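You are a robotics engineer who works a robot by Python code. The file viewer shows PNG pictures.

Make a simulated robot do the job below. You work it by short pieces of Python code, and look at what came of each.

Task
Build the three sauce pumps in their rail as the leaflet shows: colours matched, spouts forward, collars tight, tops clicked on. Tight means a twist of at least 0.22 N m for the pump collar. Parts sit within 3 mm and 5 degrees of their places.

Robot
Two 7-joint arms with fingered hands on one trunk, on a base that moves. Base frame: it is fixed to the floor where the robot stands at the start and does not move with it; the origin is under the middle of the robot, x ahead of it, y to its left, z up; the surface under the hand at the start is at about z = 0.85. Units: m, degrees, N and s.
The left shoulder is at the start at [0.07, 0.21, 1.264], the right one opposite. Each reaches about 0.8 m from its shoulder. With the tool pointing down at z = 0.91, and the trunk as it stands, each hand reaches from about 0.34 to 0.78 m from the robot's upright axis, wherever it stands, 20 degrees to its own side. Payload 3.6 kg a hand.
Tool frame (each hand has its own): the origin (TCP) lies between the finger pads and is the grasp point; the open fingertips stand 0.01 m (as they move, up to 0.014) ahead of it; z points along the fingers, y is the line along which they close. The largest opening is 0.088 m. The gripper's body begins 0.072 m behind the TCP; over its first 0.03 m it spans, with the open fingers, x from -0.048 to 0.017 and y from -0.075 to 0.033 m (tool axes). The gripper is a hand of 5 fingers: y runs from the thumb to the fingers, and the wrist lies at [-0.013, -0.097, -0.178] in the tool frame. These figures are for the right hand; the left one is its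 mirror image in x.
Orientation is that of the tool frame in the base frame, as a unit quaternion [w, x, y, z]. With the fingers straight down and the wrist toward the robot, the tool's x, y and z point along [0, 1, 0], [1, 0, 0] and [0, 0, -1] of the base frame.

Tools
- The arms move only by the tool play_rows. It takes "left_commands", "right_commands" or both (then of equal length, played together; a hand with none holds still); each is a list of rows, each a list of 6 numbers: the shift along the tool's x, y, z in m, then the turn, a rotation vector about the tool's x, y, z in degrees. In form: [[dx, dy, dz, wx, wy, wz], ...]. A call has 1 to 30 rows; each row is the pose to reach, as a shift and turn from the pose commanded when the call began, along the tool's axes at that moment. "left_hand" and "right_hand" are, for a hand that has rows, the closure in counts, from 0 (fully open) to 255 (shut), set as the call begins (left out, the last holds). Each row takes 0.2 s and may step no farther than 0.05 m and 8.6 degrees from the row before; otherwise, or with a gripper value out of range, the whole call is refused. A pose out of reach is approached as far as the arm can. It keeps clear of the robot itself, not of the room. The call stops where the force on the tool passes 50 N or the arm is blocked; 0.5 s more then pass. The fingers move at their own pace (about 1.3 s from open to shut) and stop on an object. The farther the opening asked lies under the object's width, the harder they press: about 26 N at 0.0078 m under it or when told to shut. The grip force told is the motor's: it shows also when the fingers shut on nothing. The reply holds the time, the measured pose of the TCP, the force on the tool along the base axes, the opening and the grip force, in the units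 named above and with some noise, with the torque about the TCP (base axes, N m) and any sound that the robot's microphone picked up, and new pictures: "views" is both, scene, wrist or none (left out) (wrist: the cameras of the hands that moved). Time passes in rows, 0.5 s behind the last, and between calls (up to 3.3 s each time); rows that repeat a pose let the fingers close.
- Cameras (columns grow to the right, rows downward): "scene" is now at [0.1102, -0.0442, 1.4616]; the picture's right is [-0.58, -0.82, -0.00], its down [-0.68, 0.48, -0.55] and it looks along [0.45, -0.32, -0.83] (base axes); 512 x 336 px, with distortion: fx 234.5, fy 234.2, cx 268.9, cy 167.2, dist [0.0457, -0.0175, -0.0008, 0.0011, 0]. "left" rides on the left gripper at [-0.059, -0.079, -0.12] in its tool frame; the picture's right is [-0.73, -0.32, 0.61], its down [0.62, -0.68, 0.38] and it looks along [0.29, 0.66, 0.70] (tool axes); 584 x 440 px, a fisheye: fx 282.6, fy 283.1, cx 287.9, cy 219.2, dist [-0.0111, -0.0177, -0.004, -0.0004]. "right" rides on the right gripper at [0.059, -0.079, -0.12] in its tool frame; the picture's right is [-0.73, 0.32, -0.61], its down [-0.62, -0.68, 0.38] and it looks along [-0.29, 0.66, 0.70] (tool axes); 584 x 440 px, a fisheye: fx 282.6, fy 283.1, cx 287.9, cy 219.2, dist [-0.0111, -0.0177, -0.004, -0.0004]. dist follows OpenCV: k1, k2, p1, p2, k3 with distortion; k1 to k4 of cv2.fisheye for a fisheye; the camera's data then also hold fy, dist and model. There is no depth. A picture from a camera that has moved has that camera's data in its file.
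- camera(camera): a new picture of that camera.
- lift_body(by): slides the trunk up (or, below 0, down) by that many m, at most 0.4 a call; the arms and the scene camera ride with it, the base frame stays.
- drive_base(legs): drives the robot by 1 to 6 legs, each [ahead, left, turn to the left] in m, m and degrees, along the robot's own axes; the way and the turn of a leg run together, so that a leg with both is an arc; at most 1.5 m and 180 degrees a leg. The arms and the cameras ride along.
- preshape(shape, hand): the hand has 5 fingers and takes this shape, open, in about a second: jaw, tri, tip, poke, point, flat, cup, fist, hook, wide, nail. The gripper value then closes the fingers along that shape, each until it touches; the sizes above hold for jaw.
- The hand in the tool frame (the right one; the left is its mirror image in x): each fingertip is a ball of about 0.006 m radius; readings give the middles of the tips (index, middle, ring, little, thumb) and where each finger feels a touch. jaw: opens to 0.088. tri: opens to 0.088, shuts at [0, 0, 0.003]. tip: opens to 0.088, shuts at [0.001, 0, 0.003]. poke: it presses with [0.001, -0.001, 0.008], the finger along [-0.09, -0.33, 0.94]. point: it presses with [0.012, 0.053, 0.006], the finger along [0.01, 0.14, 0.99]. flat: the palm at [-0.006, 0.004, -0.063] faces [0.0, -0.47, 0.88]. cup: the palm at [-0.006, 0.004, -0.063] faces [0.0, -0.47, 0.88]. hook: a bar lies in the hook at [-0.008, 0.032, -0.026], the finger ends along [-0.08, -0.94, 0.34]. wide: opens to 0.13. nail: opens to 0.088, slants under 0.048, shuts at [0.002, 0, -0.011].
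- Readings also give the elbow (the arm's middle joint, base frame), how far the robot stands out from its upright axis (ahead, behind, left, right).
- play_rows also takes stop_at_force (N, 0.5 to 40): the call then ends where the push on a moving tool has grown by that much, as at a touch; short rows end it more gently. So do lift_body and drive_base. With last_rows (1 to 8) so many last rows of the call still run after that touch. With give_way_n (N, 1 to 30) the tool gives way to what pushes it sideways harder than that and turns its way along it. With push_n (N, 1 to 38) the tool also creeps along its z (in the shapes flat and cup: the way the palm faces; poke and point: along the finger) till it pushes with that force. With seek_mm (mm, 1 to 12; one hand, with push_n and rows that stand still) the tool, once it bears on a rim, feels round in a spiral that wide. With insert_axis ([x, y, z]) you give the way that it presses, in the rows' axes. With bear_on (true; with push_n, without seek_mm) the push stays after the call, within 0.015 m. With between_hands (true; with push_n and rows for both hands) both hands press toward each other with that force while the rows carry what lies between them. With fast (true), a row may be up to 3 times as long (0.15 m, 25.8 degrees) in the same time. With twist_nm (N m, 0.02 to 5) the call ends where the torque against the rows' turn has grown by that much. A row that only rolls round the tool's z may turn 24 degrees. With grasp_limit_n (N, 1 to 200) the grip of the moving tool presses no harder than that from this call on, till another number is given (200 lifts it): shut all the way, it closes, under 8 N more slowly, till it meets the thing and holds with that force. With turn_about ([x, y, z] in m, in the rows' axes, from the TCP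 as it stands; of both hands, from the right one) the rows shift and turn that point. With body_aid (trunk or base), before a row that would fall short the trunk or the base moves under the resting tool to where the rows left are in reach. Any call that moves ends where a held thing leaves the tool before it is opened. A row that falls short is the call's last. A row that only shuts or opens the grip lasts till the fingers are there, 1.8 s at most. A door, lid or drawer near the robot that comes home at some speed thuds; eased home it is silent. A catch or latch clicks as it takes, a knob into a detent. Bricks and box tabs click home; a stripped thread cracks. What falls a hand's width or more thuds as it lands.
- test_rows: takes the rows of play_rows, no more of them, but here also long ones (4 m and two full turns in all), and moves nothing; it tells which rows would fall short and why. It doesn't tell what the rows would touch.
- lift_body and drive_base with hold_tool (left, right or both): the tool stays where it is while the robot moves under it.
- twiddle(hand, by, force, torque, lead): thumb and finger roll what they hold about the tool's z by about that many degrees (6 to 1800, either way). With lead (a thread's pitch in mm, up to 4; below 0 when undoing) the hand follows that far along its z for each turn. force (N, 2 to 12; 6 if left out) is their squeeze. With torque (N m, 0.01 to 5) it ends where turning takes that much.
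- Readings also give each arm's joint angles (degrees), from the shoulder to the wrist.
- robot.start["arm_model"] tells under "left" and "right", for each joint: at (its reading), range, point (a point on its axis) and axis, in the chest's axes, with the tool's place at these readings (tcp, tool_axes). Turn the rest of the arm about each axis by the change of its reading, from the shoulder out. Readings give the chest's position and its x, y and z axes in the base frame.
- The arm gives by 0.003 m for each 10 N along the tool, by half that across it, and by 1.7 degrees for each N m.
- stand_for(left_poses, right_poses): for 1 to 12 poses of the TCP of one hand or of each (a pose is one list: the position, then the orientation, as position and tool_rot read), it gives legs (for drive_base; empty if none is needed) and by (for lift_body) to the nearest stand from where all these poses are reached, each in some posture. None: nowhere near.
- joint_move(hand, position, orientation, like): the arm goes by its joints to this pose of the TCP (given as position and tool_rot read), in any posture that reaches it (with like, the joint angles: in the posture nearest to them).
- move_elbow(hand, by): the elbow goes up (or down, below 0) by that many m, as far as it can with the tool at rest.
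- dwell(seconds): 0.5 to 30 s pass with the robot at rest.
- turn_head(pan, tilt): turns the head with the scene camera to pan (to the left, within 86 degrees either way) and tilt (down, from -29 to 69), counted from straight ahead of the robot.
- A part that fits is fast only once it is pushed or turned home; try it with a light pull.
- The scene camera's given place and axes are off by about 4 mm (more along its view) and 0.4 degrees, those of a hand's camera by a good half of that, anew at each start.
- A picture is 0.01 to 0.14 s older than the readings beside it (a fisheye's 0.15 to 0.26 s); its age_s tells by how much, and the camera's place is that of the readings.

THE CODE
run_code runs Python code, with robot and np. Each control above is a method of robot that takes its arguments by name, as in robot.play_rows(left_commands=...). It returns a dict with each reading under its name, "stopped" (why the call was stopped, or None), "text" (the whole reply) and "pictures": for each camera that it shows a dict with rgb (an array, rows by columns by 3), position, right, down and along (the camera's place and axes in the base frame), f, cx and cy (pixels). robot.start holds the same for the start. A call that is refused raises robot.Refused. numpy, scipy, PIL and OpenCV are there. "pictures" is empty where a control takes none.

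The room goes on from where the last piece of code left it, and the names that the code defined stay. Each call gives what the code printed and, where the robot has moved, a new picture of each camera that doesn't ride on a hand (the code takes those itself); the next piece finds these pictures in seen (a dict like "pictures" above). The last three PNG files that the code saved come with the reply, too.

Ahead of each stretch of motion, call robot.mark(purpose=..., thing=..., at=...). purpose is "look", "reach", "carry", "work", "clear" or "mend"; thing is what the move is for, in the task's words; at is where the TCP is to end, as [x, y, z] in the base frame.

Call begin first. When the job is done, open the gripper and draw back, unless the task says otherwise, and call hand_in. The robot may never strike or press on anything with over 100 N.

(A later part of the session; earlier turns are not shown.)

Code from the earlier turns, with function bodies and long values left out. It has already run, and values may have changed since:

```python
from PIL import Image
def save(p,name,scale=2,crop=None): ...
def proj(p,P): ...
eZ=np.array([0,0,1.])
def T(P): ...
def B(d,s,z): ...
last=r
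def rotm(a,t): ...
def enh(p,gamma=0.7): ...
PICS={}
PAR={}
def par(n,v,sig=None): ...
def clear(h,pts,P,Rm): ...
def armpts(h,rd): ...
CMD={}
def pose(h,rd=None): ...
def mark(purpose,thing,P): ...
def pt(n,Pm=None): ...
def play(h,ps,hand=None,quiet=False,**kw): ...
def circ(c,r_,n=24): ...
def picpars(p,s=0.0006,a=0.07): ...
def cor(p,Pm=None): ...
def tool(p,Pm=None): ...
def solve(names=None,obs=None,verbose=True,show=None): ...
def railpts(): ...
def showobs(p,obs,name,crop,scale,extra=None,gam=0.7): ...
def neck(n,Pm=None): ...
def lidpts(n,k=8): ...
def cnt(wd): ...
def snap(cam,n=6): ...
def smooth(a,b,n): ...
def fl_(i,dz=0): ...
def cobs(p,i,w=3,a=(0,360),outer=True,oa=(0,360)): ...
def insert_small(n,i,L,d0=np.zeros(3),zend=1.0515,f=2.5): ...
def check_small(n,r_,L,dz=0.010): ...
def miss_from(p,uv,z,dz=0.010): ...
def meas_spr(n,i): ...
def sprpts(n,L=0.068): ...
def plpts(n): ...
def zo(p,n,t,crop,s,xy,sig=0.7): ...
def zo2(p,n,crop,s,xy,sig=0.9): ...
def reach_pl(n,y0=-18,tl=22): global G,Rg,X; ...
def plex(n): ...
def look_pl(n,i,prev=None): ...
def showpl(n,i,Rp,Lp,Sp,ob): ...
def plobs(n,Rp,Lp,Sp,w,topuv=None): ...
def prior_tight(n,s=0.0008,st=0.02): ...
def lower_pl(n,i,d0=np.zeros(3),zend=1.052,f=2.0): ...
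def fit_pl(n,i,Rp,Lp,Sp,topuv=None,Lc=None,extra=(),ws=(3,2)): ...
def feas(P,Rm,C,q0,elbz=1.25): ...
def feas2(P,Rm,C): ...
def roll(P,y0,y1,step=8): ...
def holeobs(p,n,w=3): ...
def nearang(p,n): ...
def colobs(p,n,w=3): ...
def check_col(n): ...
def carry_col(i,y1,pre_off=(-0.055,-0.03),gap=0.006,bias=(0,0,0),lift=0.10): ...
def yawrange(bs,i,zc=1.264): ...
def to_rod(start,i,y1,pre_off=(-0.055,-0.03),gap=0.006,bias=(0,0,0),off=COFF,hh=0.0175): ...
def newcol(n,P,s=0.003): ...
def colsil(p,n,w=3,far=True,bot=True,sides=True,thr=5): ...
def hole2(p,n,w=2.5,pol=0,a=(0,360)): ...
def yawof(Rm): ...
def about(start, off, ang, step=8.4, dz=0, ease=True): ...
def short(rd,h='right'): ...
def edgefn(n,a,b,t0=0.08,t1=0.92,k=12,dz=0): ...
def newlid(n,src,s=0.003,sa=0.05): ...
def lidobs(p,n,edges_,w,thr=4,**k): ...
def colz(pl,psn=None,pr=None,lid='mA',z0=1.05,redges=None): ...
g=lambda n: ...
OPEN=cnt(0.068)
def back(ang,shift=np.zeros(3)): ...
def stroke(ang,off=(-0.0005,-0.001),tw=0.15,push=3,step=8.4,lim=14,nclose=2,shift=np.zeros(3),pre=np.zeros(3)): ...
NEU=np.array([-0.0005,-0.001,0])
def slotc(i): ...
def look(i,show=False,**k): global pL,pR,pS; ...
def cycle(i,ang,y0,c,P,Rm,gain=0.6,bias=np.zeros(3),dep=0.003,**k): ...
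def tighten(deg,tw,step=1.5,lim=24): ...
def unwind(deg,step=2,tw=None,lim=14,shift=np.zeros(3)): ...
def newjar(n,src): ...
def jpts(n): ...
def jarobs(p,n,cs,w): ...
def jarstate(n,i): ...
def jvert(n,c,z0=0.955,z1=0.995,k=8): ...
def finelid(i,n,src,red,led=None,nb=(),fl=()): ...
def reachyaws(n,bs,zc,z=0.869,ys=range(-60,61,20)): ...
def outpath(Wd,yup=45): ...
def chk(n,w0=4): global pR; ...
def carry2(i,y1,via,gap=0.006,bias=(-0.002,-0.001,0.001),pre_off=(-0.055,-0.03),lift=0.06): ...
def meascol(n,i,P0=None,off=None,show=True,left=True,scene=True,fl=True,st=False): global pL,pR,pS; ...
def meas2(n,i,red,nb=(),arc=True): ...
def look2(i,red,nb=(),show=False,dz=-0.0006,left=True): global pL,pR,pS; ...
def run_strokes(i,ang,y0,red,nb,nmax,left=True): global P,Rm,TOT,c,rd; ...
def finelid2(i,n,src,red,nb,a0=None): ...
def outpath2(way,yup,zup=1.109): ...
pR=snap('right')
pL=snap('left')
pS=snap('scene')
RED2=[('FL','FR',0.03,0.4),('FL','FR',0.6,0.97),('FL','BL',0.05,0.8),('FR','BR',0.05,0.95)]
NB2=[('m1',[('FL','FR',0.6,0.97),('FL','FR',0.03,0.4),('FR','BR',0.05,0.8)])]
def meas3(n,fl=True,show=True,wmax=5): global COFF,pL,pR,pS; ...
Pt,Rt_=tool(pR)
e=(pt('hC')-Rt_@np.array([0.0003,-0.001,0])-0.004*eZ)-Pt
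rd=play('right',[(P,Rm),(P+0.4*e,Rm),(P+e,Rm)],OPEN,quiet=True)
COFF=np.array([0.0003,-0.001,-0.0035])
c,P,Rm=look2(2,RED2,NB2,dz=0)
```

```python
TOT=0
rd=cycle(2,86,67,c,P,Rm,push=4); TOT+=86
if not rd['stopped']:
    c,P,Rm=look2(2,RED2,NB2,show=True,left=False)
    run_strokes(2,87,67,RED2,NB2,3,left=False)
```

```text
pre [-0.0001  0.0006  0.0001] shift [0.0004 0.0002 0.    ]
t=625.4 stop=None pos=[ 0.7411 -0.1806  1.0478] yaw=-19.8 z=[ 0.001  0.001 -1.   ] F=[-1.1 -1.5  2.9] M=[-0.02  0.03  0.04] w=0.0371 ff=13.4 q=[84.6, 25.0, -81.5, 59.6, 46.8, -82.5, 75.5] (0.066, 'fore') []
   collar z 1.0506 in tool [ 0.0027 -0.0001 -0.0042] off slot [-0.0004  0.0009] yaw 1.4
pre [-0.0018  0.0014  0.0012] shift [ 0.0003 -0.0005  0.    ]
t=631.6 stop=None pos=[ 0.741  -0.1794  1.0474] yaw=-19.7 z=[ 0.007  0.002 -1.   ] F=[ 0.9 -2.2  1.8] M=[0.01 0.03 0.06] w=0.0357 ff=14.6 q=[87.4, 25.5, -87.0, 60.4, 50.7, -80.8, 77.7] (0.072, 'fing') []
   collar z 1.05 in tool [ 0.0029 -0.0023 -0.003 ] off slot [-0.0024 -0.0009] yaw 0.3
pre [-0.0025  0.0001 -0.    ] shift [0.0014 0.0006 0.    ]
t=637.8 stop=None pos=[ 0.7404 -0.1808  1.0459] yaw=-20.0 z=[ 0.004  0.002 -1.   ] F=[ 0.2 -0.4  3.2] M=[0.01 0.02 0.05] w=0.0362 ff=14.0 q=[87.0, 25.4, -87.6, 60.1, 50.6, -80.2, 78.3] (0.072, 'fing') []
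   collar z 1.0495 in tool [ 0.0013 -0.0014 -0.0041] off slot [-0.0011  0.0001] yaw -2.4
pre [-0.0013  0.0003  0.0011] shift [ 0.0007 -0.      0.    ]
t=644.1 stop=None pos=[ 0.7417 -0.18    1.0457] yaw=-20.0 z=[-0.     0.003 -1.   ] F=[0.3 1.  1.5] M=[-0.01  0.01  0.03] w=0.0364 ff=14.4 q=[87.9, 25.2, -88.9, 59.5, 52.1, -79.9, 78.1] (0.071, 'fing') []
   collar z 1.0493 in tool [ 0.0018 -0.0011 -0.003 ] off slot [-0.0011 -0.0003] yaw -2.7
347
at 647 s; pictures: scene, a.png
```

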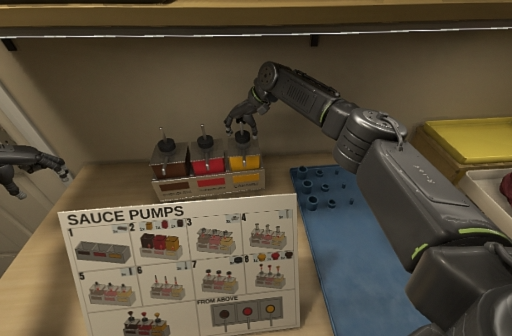

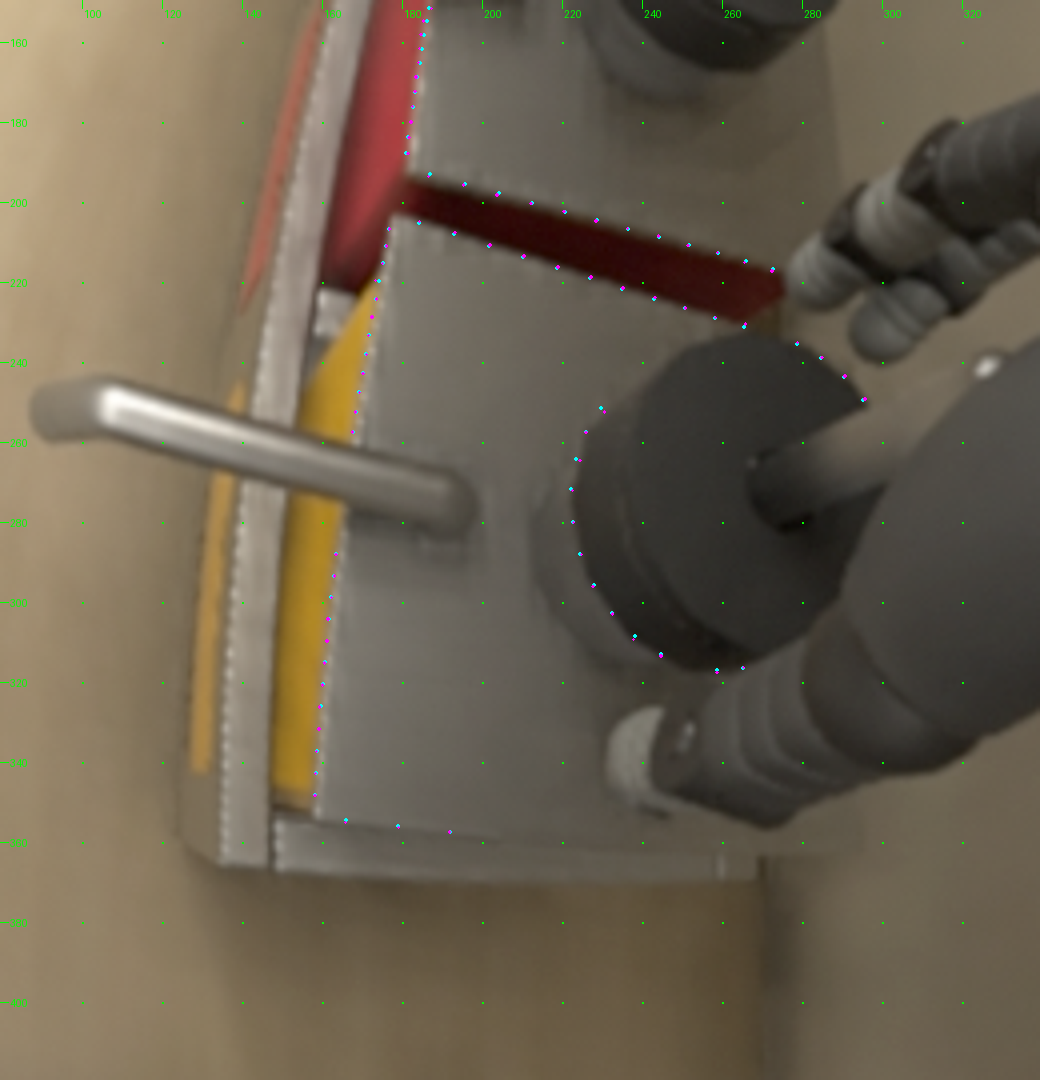

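```python
def cycle(i,ang,y0,c,P,Rm,gain=0.6,bias=np.zeros(3),dep=0.003,**k):
    pre=c-Rm@NEU-dep*eZ-P; pre[:2]*=0.7
    sh=gain*(slotc(i)-c)+bias; sh[2]=0
    rd=stroke(ang,pre=pre,shift=sh,nclose=2,**k)
    if rd['stopped']: return rd
    rd=back(y0-yawof(CMD['right'][1]),B(-0.001,0.0004,0.0025)); return rd
run_strokes(2,87,67,RED2,NB2,8,left=False)
```

```text
t=650.3 stop=None pos=[ 0.7405 -0.1805  1.0437] yaw=-19.8 z=[-0.     0.003 -1.   ] F=[-0.6 -1.   1.5] M=[0.04 0.06 0.06] w=0.0376 ff=13.9 q=[86.9, 25.3, -87.4, 59.6, 51.0, -80.1, 77.6] (0.072, 'fing') []
   collar z 1.0484 in tool [ 0.0021  0.0012 -0.004 ] off slot [-0.001   0.0024] yaw -0.0
t=655.4 stop=None pos=[ 0.7398 -0.1794  1.0436] yaw=-20.0 z=[ 0.003  0.003 -1.   ] F=[-1.4  0.2  1.1] M=[ 0.04 -0.02  0.04] w=0.0376 ff=13.9 q=[87.6, 25.4, -88.8, 59.9, 51.8, -79.8, 78.3] (0.073, 'fing') []
   collar z 1.0479 in tool [ 0.0012  0.0028 -0.0035] off slot [0.0015 0.0037] yaw -0.1
t=660.4 stop=None pos=[ 0.7389 -0.1802  1.0437] yaw=-20.0 z=[ 0.001  0.004 -1.   ] F=[-1.3  1.4  2.6] M=[0.03 0.06 0.07] w=0.0384 ff=13.9 q=[84.8, 25.3, -84.0, 59.9, 48.1, -81.1, 77.2] (0.07, 'fore') []
   collar z 1.0476 in tool [ 0.0003  0.0028 -0.004 ] off slot [0.0004 0.004 ] yaw -1.3
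t=665.6 stop=None pos=[ 0.7396 -0.1784  1.0429] yaw=-19.7 z=[-0.002  0.004 -1.   ] F=[2.2 2.2 3.4] M=[-0.01 -0.    0.05] w=0.0374 ff=14.7 q=[85.6, 25.5, -85.3, 60.1, 49.3, -80.7, 77.3] (0.072, 'fore') []
   collar z 1.0472 in tool [ 0.0003  0.0002 -0.0023] off slot [-0.0009  0.0009] yaw -1.8
t=670.6 stop=None pos=[ 0.7411 -0.1791  1.0429] yaw=-19.7 z=[ 0.007  0.004 -1.   ] F=[1.6 0.3 2.6] M=[-0.02  0.01  0.06] w=0.0372 ff=13.8 q=[87.1, 25.6, -87.8, 60.5, 50.8, -80.0, 78.3] (0.071, 'fing') []
   collar z 1.0463 in tool [ 0.0007 -0.001  -0.0032] off slot [-0.0002  0.0009] yaw -1.2
t=677.5 stop=None pos=[ 0.7393 -0.1796  1.0425] yaw=-20.0 z=[ 0.004 -0.004 -1.   ] F=[1.5 0.4 4.1] M=[-0.03 -0.    0.02] w=0.0364 ff=14.2 q=[87.4, 25.5, -88.9, 60.4, 51.3, -79.9, 78.8] (0.073, 'fing') []
   collar z 1.0456 in tool [-0.0004 -0.0003 -0.0022] off slot [-0.0009  0.0006] yaw -2.0
t=684.4 stop=None pos=[ 0.7399 -0.1806  1.0417] yaw=-19.9 z=[ 0.004 -0.001 -1.   ] F=[-0.2 -0.1  2.1] M=[0.01 0.03 0.02] w=0.0373 ff=15.0 q=[86.6, 25.4, -87.7, 60.1, 50.4, -80.0, 78.3] (0.072, 'fore') []
   collar z 1.0449 in tool [ 0.0011  0.0014 -0.0038] off slot [-0.0007  0.0024] yaw -2.5
t=689.8 stop=None pos=[ 0.7391 -0.18    1.041 ] yaw=-20.0 z=[ 0.003  0.003 -1.   ] F=[-0.6 -0.2  2.7] M=[0.04 0.02 0.02] w=0.036 ff=13.9 q=[87.6, 25.5, -89.4, 60.1, 51.9, -79.2, 78.8] (0.073, 'fing') []
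   collar z 1.044 in tool [ 0.001   0.0024 -0.0033] off slot [0.0007 0.0037] yaw -0.7
1043
at 692 s; pictures: scene, a.png
```

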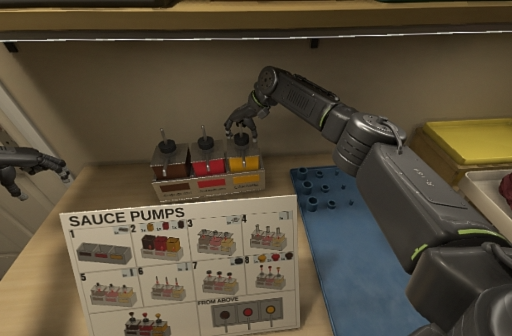

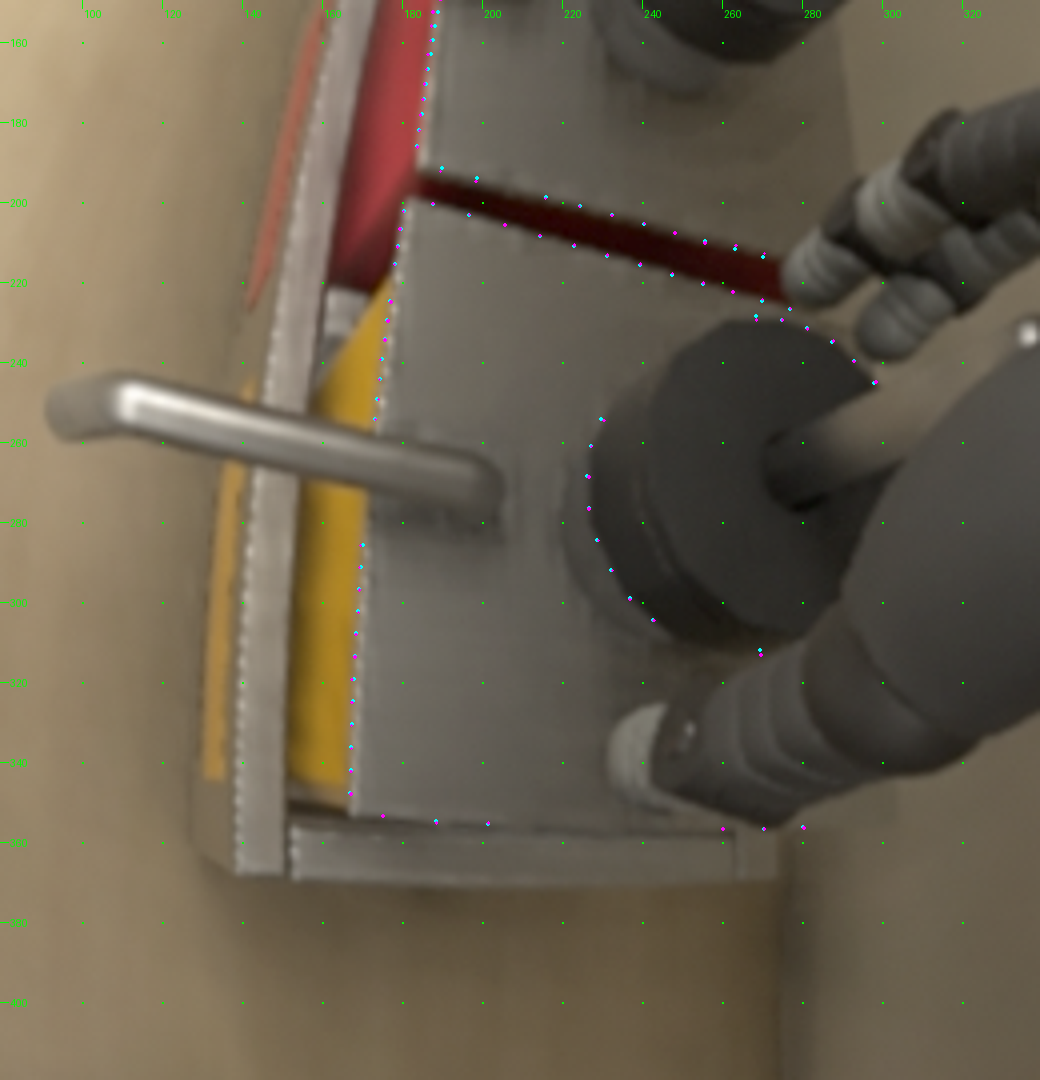

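```python
def run_strokes(i,ang,y0,red,nb,nmax,left=True,**kw):
    global c,P,Rm,TOT,rd
    for k in range(nmax):
        rd=cycle(i,ang,y0,c,P,Rm,**kw); TOT+=ang
        if rd['stopped']: print(rd['stopped']); break
        c,P,Rm=look2(i,red,nb,show=True,left=left)
        cl=min(v[0] for v in clear('right',*armpts('right',last)).values())
        o=Rm.T@(c-P)
        if P[2]<1.034 or cl<0.025 or np.hypot(o[0],o[1])>0.0045: print('check',cl,o); break
    print(TOT)
run_strokes(2,87,67,RED2,NB2,7,left=False,bias=B(0,-0.001,0))
```

```text
t=695.1 stop=None pos=[ 0.7402 -0.1792  1.0415] yaw=-20.1 z=[ 0.004 -0.001 -1.   ] F=[2.5 2.4 3. ] M=[0.01 0.02 0.05] w=0.0376 ff=14.7 q=[84.9, 25.4, -84.9, 60.2, 48.2, -80.8, 77.8] (0.071, 'fore') []
   collar z 1.0438 in tool [ 0.0009  0.0013 -0.0027] off slot [ 0. -0.] yaw -1.1
t=700.2 stop=None pos=[ 0.7383 -0.1808  1.0375] yaw=-20.0 z=[ 0.006  0.    -1.   ] F=[-0.8  1.8  2.8] M=[0.01 0.04 0.01] w=0.0376 ff=14.6 q=[86.5, 25.8, -87.5, 60.9, 50.3, -80.3, 78.6] (0.072, 'fore') []
   collar z 1.0431 in tool [-0.0002  0.001  -0.0036] off slot [-0.0008 -0.0005] yaw -0.5
t=705.4 stop=None pos=[ 0.7394 -0.1808  1.0388] yaw=-19.9 z=[ 0.003  0.    -1.   ] F=[-0.5  0.7  1.6] M=[-0.02  0.01  0.04] w=0.0372 ff=14.4 q=[85.2, 25.5, -85.5, 60.4, 48.7, -80.6, 77.9] (0.069, 'fore') []
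   collar z 1.0428 in tool [-0.0001  0.0004 -0.0037] off slot [-0.0017 -0.0001] yaw -2.5
t=710.7 stop=None pos=[ 0.739  -0.1802  1.039 ] yaw=-19.9 z=[ 0.003  0.003 -1.   ] F=[-1.2 -0.4  1.5] M=[-0.01 -0.04  0.04] w=0.038 ff=13.8 q=[86.6, 25.7, -87.8, 60.6, 50.5, -79.9, 78.6] (0.072, 'fore') []
   collar z 1.0422 in tool [ 0.0001  0.0002 -0.0032] off slot [-0.0016 -0.0001] yaw -2.5
t=716.5 stop=stopped in row 8 (right hand): the torque grew by the amount asked; the commanded pose is  pos=[ 0.7388 -0.179   1.0384] yaw=37.8 z=[ 0.005  0.003 -1.   ] F=[2.5 4.2 0.2] M=[ 0.03 -0.04  0.18] w=0.0373 ff=13.5 q=[82.5, 36.2, -80.6, 62.8, 75.9, -54.7, 10.3] (0.066, 'fing') []
stopped in row 8 (right hand): the torque grew by the amount asked; the commanded pose is now the measured one
1478
at 717 s; pictures: scene, a.png
```

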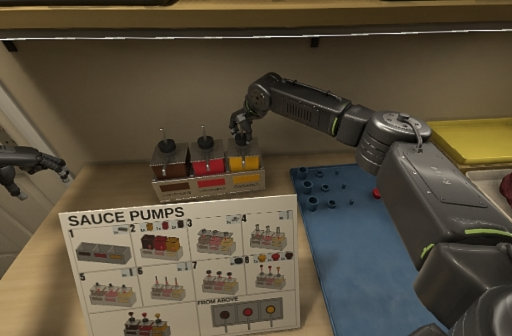

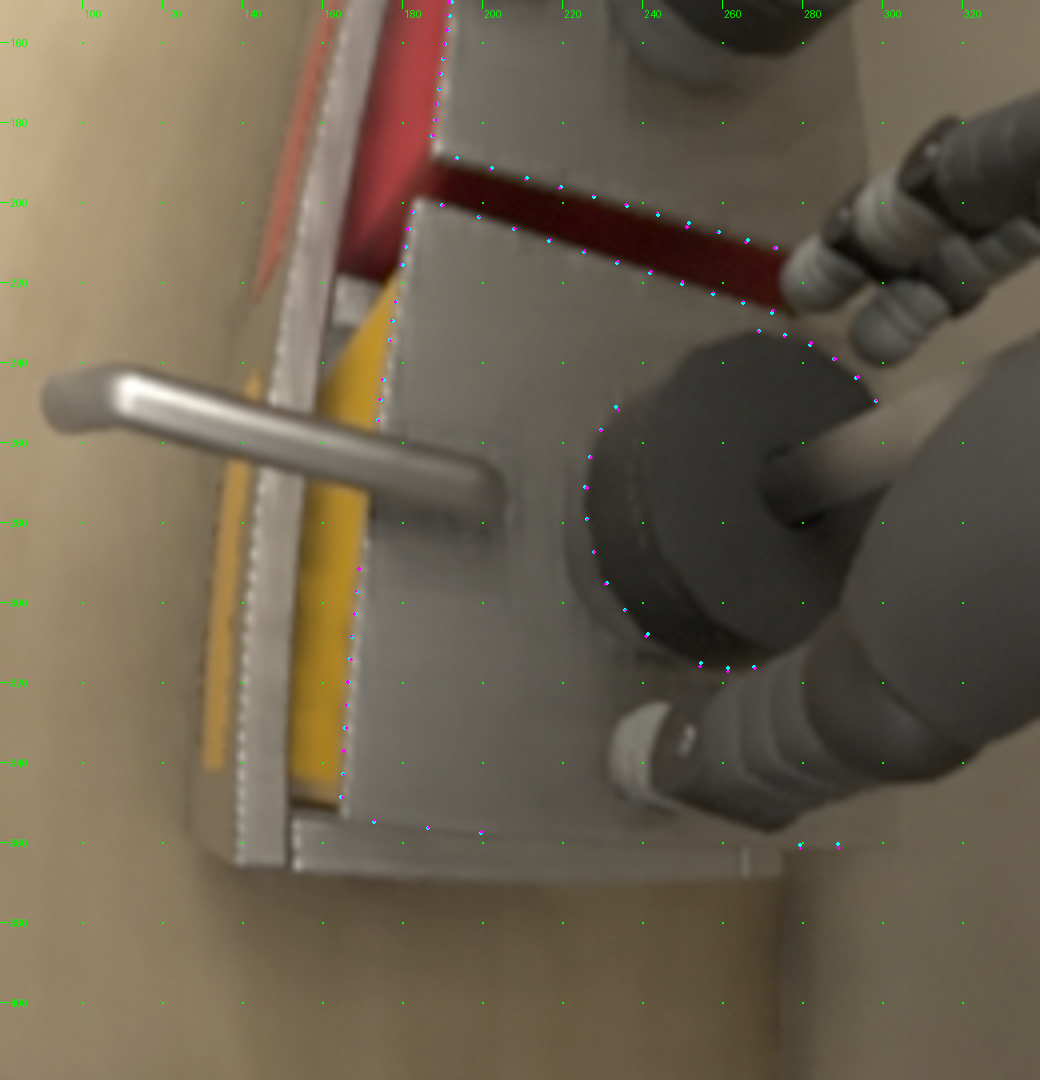

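```python
P,Rm=CMD['right']; e=B(0.0008,0.0012,0)
ps=[(P+e*min(1,k/3),Rm@rotm(eZ,np.radians(1.5*k))) for k in range(1,13)]
rd=play('right',ps,255,quiet=True,twist_nm=0.18,grasp_limit_n=14); short(rd); print(rd['right_fingertips'],rd.get('right_touch'))
```

```text
t=718.8 stop=stopped in row 5 (right hand): the torque grew by the amount asked; the commanded pose is  pos=[ 0.7403 -0.1771  1.0386] yaw=32.1 z=[ 0.004  0.005 -1.   ] F=[0.2 2.8 0.3] M=[0.01 0.01 0.37] w=0.0367 ff=14.0 q=[82.9, 35.9, -81.5, 64.1, 71.3, -55.4, 19.4] (0.063, 'fing') []
[[0.0076, 0.0235, 0.0034], [-0.0068, 0.0254, 0.003], [-0.0205, -0.0034, -0.0547], [-0.0309, -0.005, -0.059], [-0.0012, -0.0275, 0.002]] [[0.0061, 0.0204, 0.0035], [-0.0069, 0.0205, 0.0029], None, None, [-0.0009, -0.0225, 0.0019]]
at 719 s; pictures: scene
```

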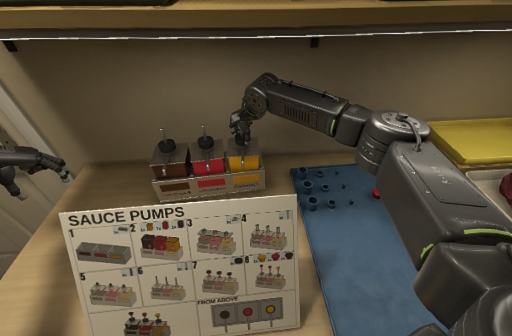

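```python
mark('work','turn the caramel pump straight again (spout forward)',CMD['right'][0])
rd=unwind(13,step=3,lim=9,shift=B(0,0.0003,0)); print(rd['right_fingertips'])
pR=snap('right'); pS=snap('scene'); pL=snap('left')
RED3=[('FL','FR',0.03,0.4),('FL','FR',0.6,0.97),('FL','BL',0.05,0.75),('FR','BR',0.03,0.6)]
ob=finelid2(2,'n2','mT',RED3,[('m1',[('FL','FR',0.6,0.97),('FL','FR',0.03,0.4),('FR','BR',0.05,0.8)])],a0=-1)
showobs(pR,ob,'a.png',(40,80,400,440),2.8,extra=np.vstack([lidpts('n2'),lidpts('m1')]))
```

```text
t=720.3 stop=None pos=[ 0.7403 -0.1768  1.039 ] yaw=44.3 z=[ 0.006  0.007 -1.   ] F=[0.1 1.1 0.1] M=[-0.03 -0.01 -0.03] w=0.0375 ff=6.7 q=[81.3, 35.2, -77.5, 59.4, 80.9, -54.9, -1.3] (0.066, 'fing') []
[[0.0062, 0.0246, 0.0045], [-0.008, 0.0229, 0.003], [-0.0205, -0.0034, -0.0547], [-0.0309, -0.005, -0.059], [0.0034, -0.0284, 0.003]]
R_424:n2FLFR=0.19 R_424:n2FLFR=0.16 R_424:n2FLBL=0.25 R_424:n2FRBR=0.44 R_424:m1FLFR=0.52 R_424:m1FLFR=0.68 R_424:m1FRBR=0.29
n2.d=0.7410(0.2); n2.s=-0.1766(0.2); n2.a=-0.0108(2.6)
n2 back,left,z [   0.7    1.8 1004.9] yaw -4.71
at 720 s; pictures: scene, a.png
```

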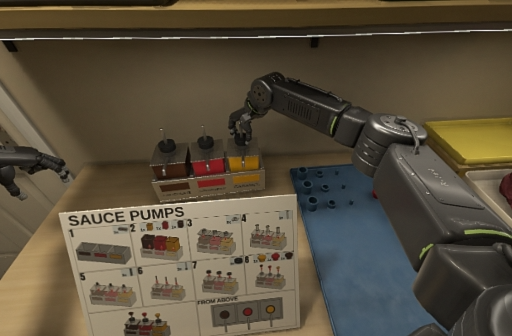

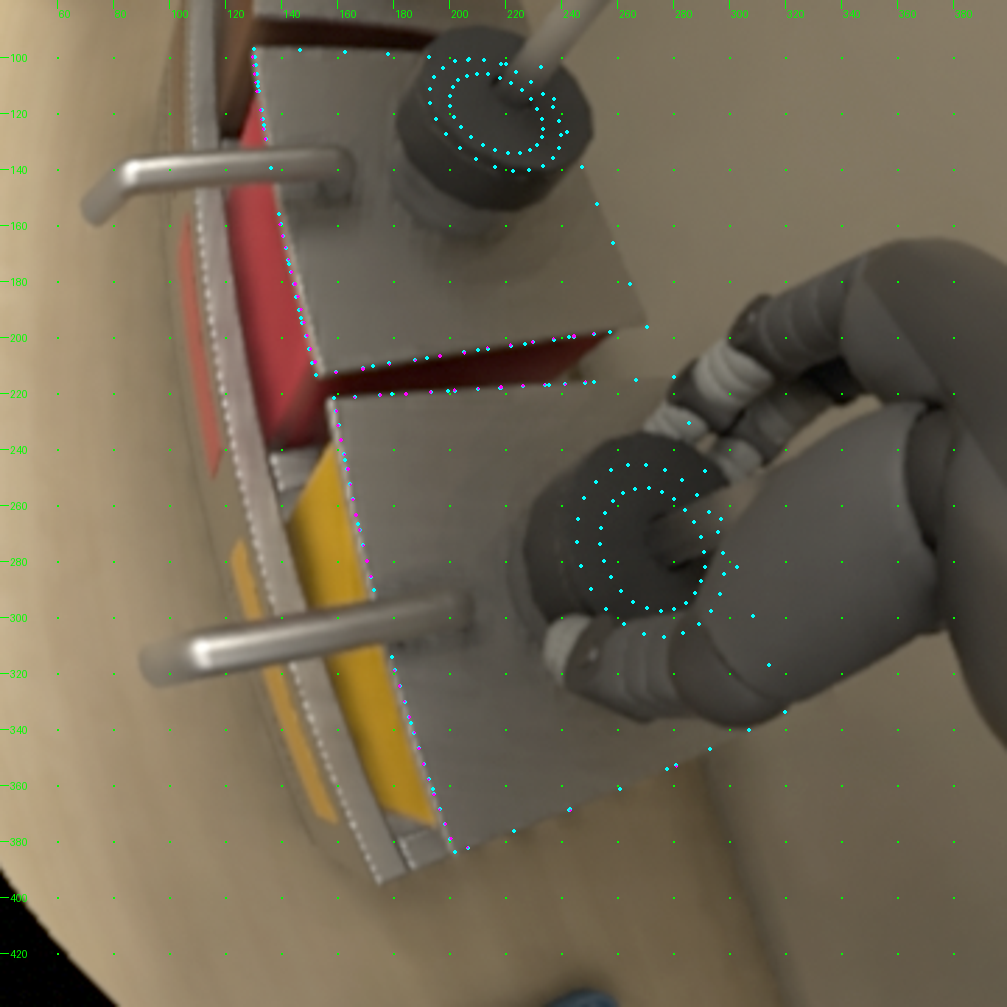

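```python
rd=unwind(6,step=2,lim=9,shift=B(-0.0003,-0.001,0)); print(rd['right_fingertips'])
pR=snap('right'); pS=snap('scene'); pL=snap('left')
ob=finelid2(2,'n2','n2',RED3,[('m1',[('FL','FR',0.6,0.97),('FL','FR',0.03,0.4),('FR','BR',0.05,0.8)])],a0=-1)
showobs(pR,ob,'a.png',(40,80,400,440),2.8,extra=np.vstack([lidpts('n2'),lidpts('m1')]))
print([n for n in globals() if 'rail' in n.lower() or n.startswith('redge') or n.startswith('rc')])
```

```text
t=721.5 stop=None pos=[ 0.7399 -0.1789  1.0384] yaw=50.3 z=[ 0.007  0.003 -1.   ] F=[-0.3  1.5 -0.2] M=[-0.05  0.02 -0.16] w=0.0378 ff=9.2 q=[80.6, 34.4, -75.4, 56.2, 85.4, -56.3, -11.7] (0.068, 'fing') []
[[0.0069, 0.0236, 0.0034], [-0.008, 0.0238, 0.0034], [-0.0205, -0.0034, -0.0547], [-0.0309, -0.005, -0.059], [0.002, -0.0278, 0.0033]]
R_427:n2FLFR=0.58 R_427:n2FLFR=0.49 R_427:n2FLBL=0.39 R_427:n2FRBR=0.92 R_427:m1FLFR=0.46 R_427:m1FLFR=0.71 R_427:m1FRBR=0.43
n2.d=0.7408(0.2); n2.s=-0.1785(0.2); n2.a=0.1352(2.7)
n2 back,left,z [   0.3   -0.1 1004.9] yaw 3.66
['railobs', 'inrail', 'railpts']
at 721 s; pictures: scene, a.png
```

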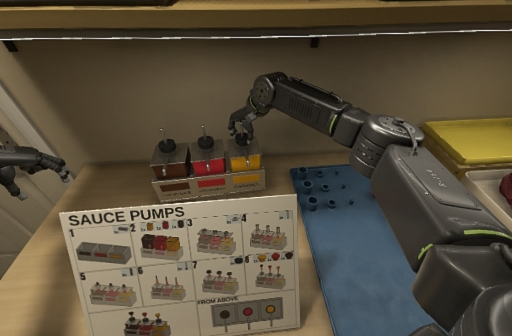

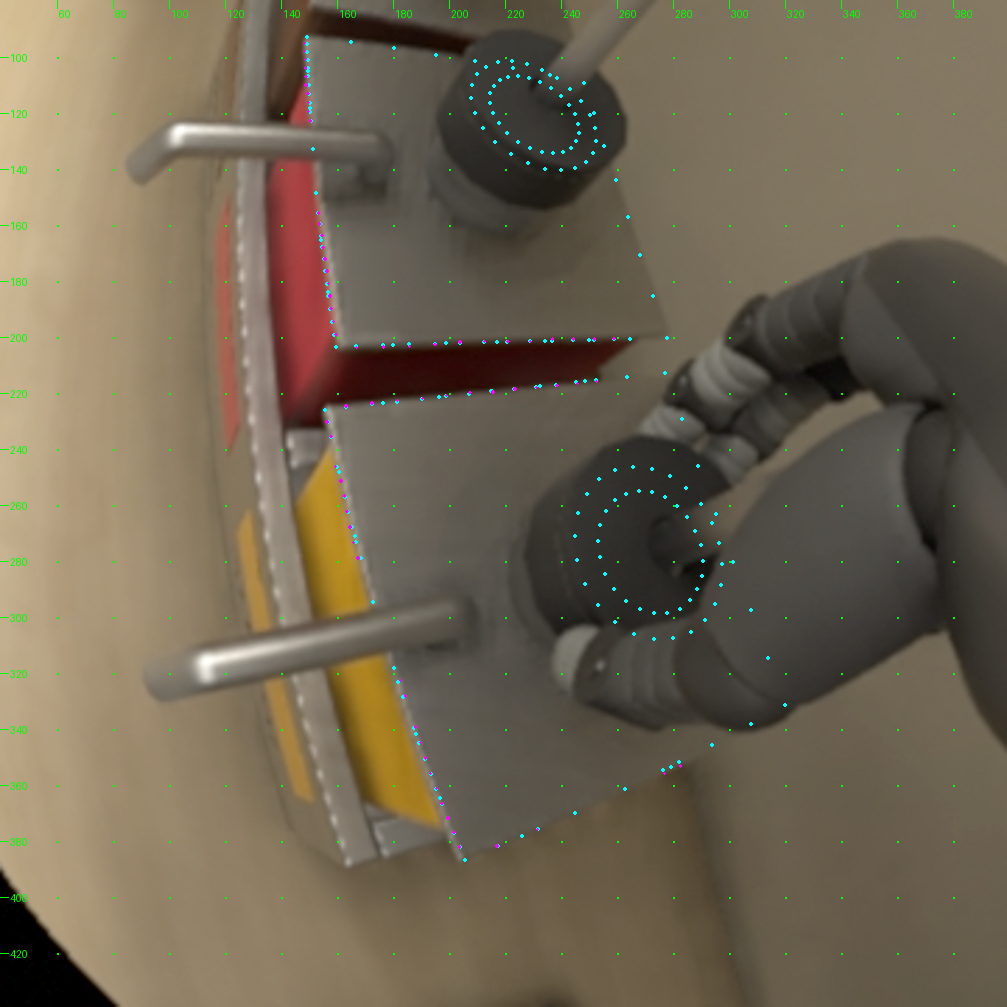

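```python
mark('mend','retighten the caramel pump collar',CMD['right'][0])
P,Rm=CMD['right']; an=np.r_[3,6,9,np.arange(11,34,1.5)]
ps=[(P+B(0,0.0004,0),Rm@rotm(eZ,np.radians(a))) for a in an]
rd=play('right',ps,255,quiet=True,twist_nm=0.36,grasp_limit_n=14); short(rd)
```

```text
t=725.3 stop=stopped in row 13 (right hand): the torque grew by the amount asked; the commanded pose is pos=[ 0.7389 -0.176   1.0389] yaw=29.2 z=[ 0.003  0.009 -1.   ] F=[0.4 2.2 0.2] M=[ 0.03 -0.06  0.38] w=0.0364 ff=13.8 q=[83.3, 35.9, -82.4, 65.1, 69.4, -55.8, 24.1] (0.064, 'fing') []
at 725 s; pictures: scene
```

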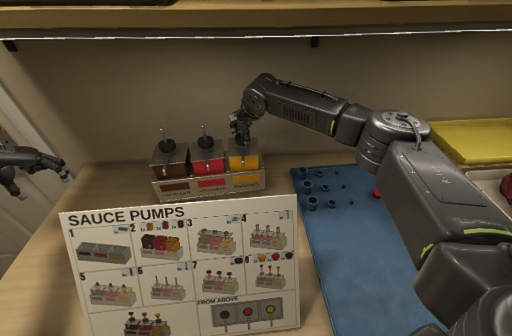

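```python
mark('work','turn the caramel pump straight again (spout forward)',CMD['right'][0])
P,Rm=CMD['right']
rd=play('right',[(P,Rm)],cnt(0.054),quiet=True); short(rd)
pR=snap('right'); pS=snap('scene')
RED4=[('FL','FR',0.03,0.4),('FL','FR',0.6,0.97),('FL','BL',0.05,0.85),('FR','BR',0.03,0.4)]; NB4=[('m1',[('FL','FR',0.6,0.97),('FL','FR',0.03,0.4),('FR','BR',0.05,0.9)])]
ob=finelid2(2,'n2','n2',RED4,NB4,a0=-5)
Pt,Rt_=tool(pR); o=Rt_.T@(neck('n2')-Pt); print('neck in tool',o.round(4))
P=P+0.7*Rm@np.array([o[0]+0.0003,o[1]+0.001,0])
ps=[(P,Rm)]*3+[(P,Rm@rotm(eZ,-np.radians(a))) for a in(2,4,5.5,6.5)]
rd=play('right',ps,255,quiet=True,grasp_limit_n=8); short(rd)
pR=snap('right'); pS=snap('scene'); pL=snap('left')
ob=finelid2(2,'n2','n2',RED4,NB4,a0=-1)
showobs(pR,ob,'a.png',(40,80,400,440),2.8,extra=np.vstack([lidpts('n2'),lidpts('m1')]))
```

```text
t=726.9 stop=None pos=[ 0.7378 -0.1785  1.0389] yaw=28.6 z=[ 0.003  0.008 -1.   ] F=[-0.1 -0.1 -0.6] M=[-0.04 -0.03 -0.03] w=0.0539 ff=0.0 q=[83.3, 36.0, -82.5, 65.3, 68.9, -56.1, 25.0] (0.065, 'fing') []
R_430:n2FLFR=0.16 R_430:n2FLFR=0.20 R_430:n2FLBL=0.19 R_430:n2FRBR=0.15 R_430:m1FLFR=0.47 R_430:m1FLFR=0.58 R_430:m1FRBR=0.34
n2.d=0.7414(0.2); n2.s=-0.1776(0.2); n2.a=-0.0290(2.7)
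n2 back,left,z [   1.     0.8 1004.9] yaw -5.75
neck in tool [-0.0031  0.0011  0.0017]
t=728.9 stop=None pos=[ 0.7405 -0.1776  1.0386] yaw=35.0 z=[ 0.001  0.004 -1.   ] F=[ 0.8 -0.1 -0.2] M=[-0.    0.01 -0.06] w=0.0392 ff=8.6 q=[82.6, 35.8, -80.6, 62.7, 74.1, -55.1, 13.9] (0.063, 'fing') []
R_432:n2FLFR=0.71 R_432:n2FLFR=0.33 R_432:n2FLBL=0.49 R_432:n2FRBR=0.49 R_432:m1FLFR=0.58 R_432:m1FLFR=0.90 R_432:m1FRBR=0.44
n2.d=0.7417(0.2); n2.s=-0.1771(0.2); n2.a=0.0458(2.9)
n2 back,left,z [   1.3    1.3 1004.9] yaw -1.47
at 729 s; pictures: scene, a.png
```

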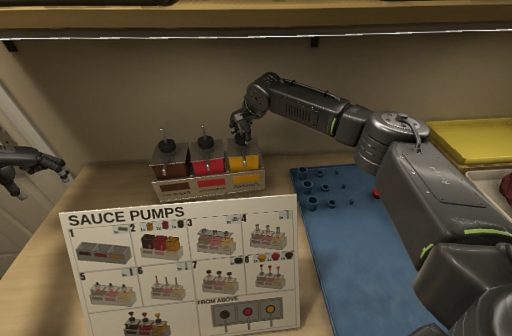

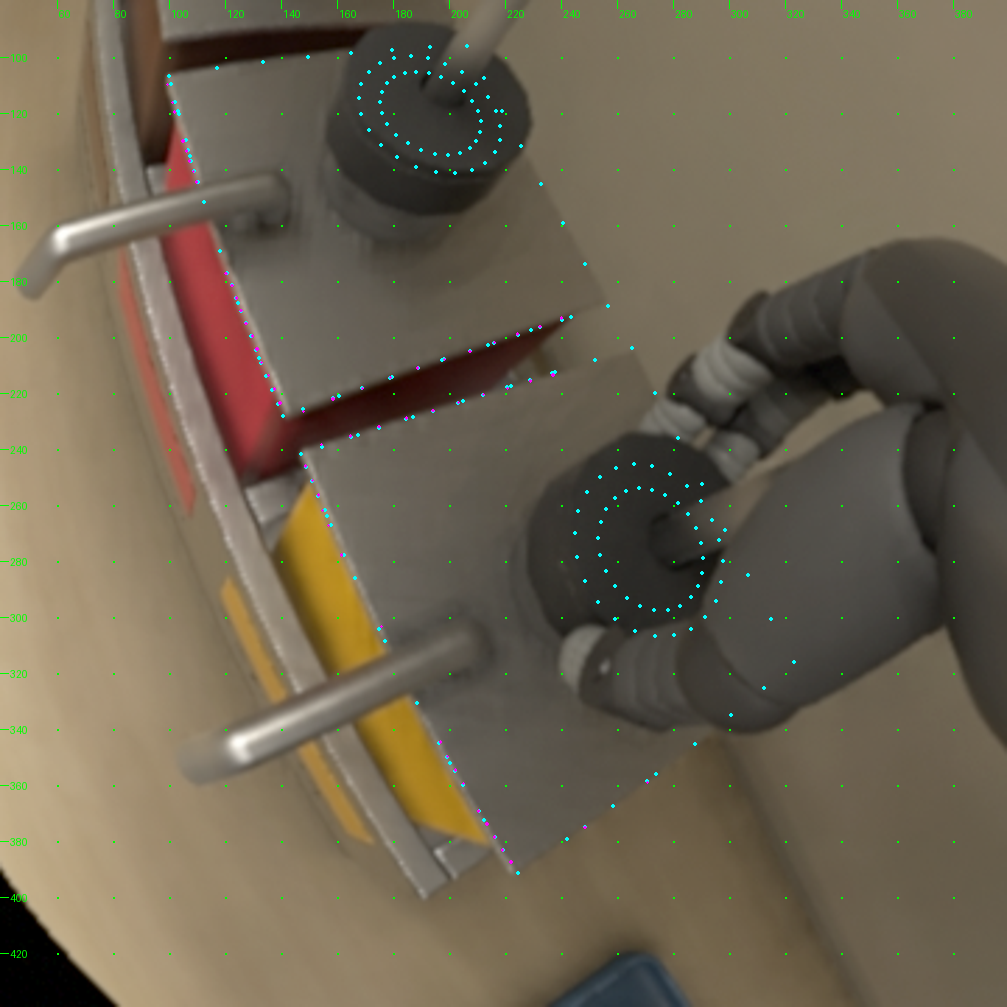

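```python
DONE=[0,1,2]
for k in 'dsza': PAR['m2.'+k]=PAR['n2.'+k]
showobs(pR,[],'a.png',(40,80,400,440),2.8,extra=railpts())
# earlier pictures that show the tops large
best={}
for n in('tred','tbrown','tyel'):
    L=[]
    for k,p in PICS.items():
        if p['cam']=='scene' or 'rgb' not in p: continue
        try: q=cor(p)
        except Exception: continue
        v=pt(n)-q['position']; d=np.linalg.norm(v)
        if v@q['along']/d<0.6: continue
        uv=proj(q,pt(n))[0]
        if 20<uv[0]<560 and 15<uv[1]<425 and not(uv[0]>285 and uv[1]>165): L.append((round(d,3),k,uv.round(0).tolist(),round(np.degrees(np.arcsin(-v[2]/d)))))
    print(n,sorted(L)[:8])
```

```text
tred [(np.float64(0.154), 'R_368', [135.0, 412.0], 75), (np.float64(0.302), 'R_3', [239.0, 178.0], 47), (np.float64(0.304), 'R_4', [239.0, 176.0], 46), (np.float64(0.322), 'R_367', [268.0, 369.0], 57), (np.float64(0.377), 'R_1', [204.0, 216.0], 57), (np.float64(0.388), 'R_57', [244.0, 251.0], 55)]
tbrown [(np.float64(0.334), 'R_57', [163.0, 413.0], 72), (np.float64(0.369), 'R_1', [250.0, 395.0], 59)]
tyel []
at 729 s; pictures: a.png
```

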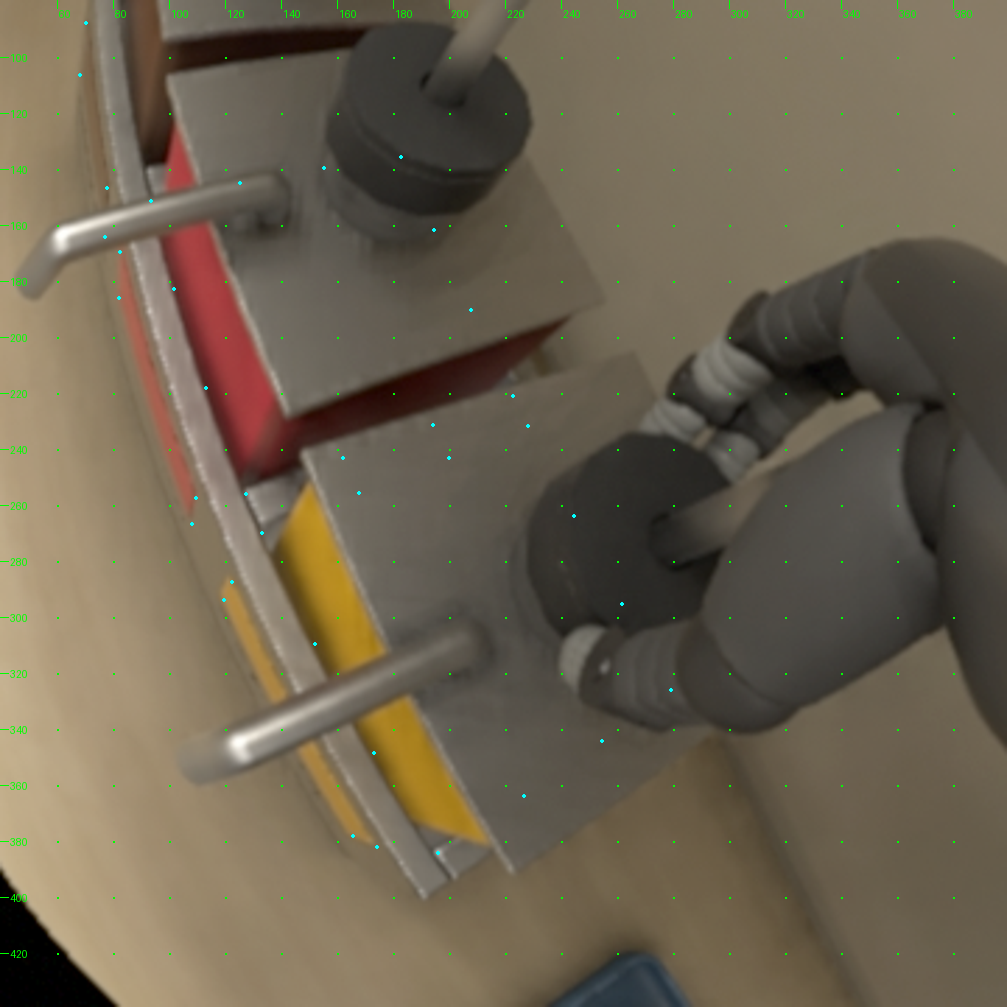

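```python
def tile(items,name,scale=8,half=(30,26)):
    ims=[]
    for p,X in items:
        c=proj(cor(p),X)[0].astype(int); im=Image.fromarray(enh(cor(p),0.7)['rgb']).crop((c[0]-half[0],c[1]-half[1],c[0]+half[0],c[1]+half[1])); ims.append(im.resize((im.width*scale,im.height*scale),Image.BICUBIC))
    W=ims[0].width; H=ims[0].height; n=2; out=Image.new('RGB',(W*n,H*((len(ims)+n-1)//n)))
    for k,im in enumerate(ims): out.paste(im,((k%n)*W,(k//n)*H))
    out.save(name)
tile([(PICS['R_3'],pt('tred')),(PICS['R_367'],pt('tred')),(PICS['S_373'],pt('tbrown')),(PICS['S_373'],pt('tyel'))],'a.png')
save(PICS['R_300'],'b.png',7,(320,30,470,115))
print([k for k in PICS if k.startswith('S')][-12:])
```

```text
['S_409', 'S_411', 'S_413', 'S_415', 'S_417', 'S_419', 'S_421', 'S_423', 'S_425', 'S_428', 'S_431', 'S_433']
at 729 s; pictures: a.png, b.png
```

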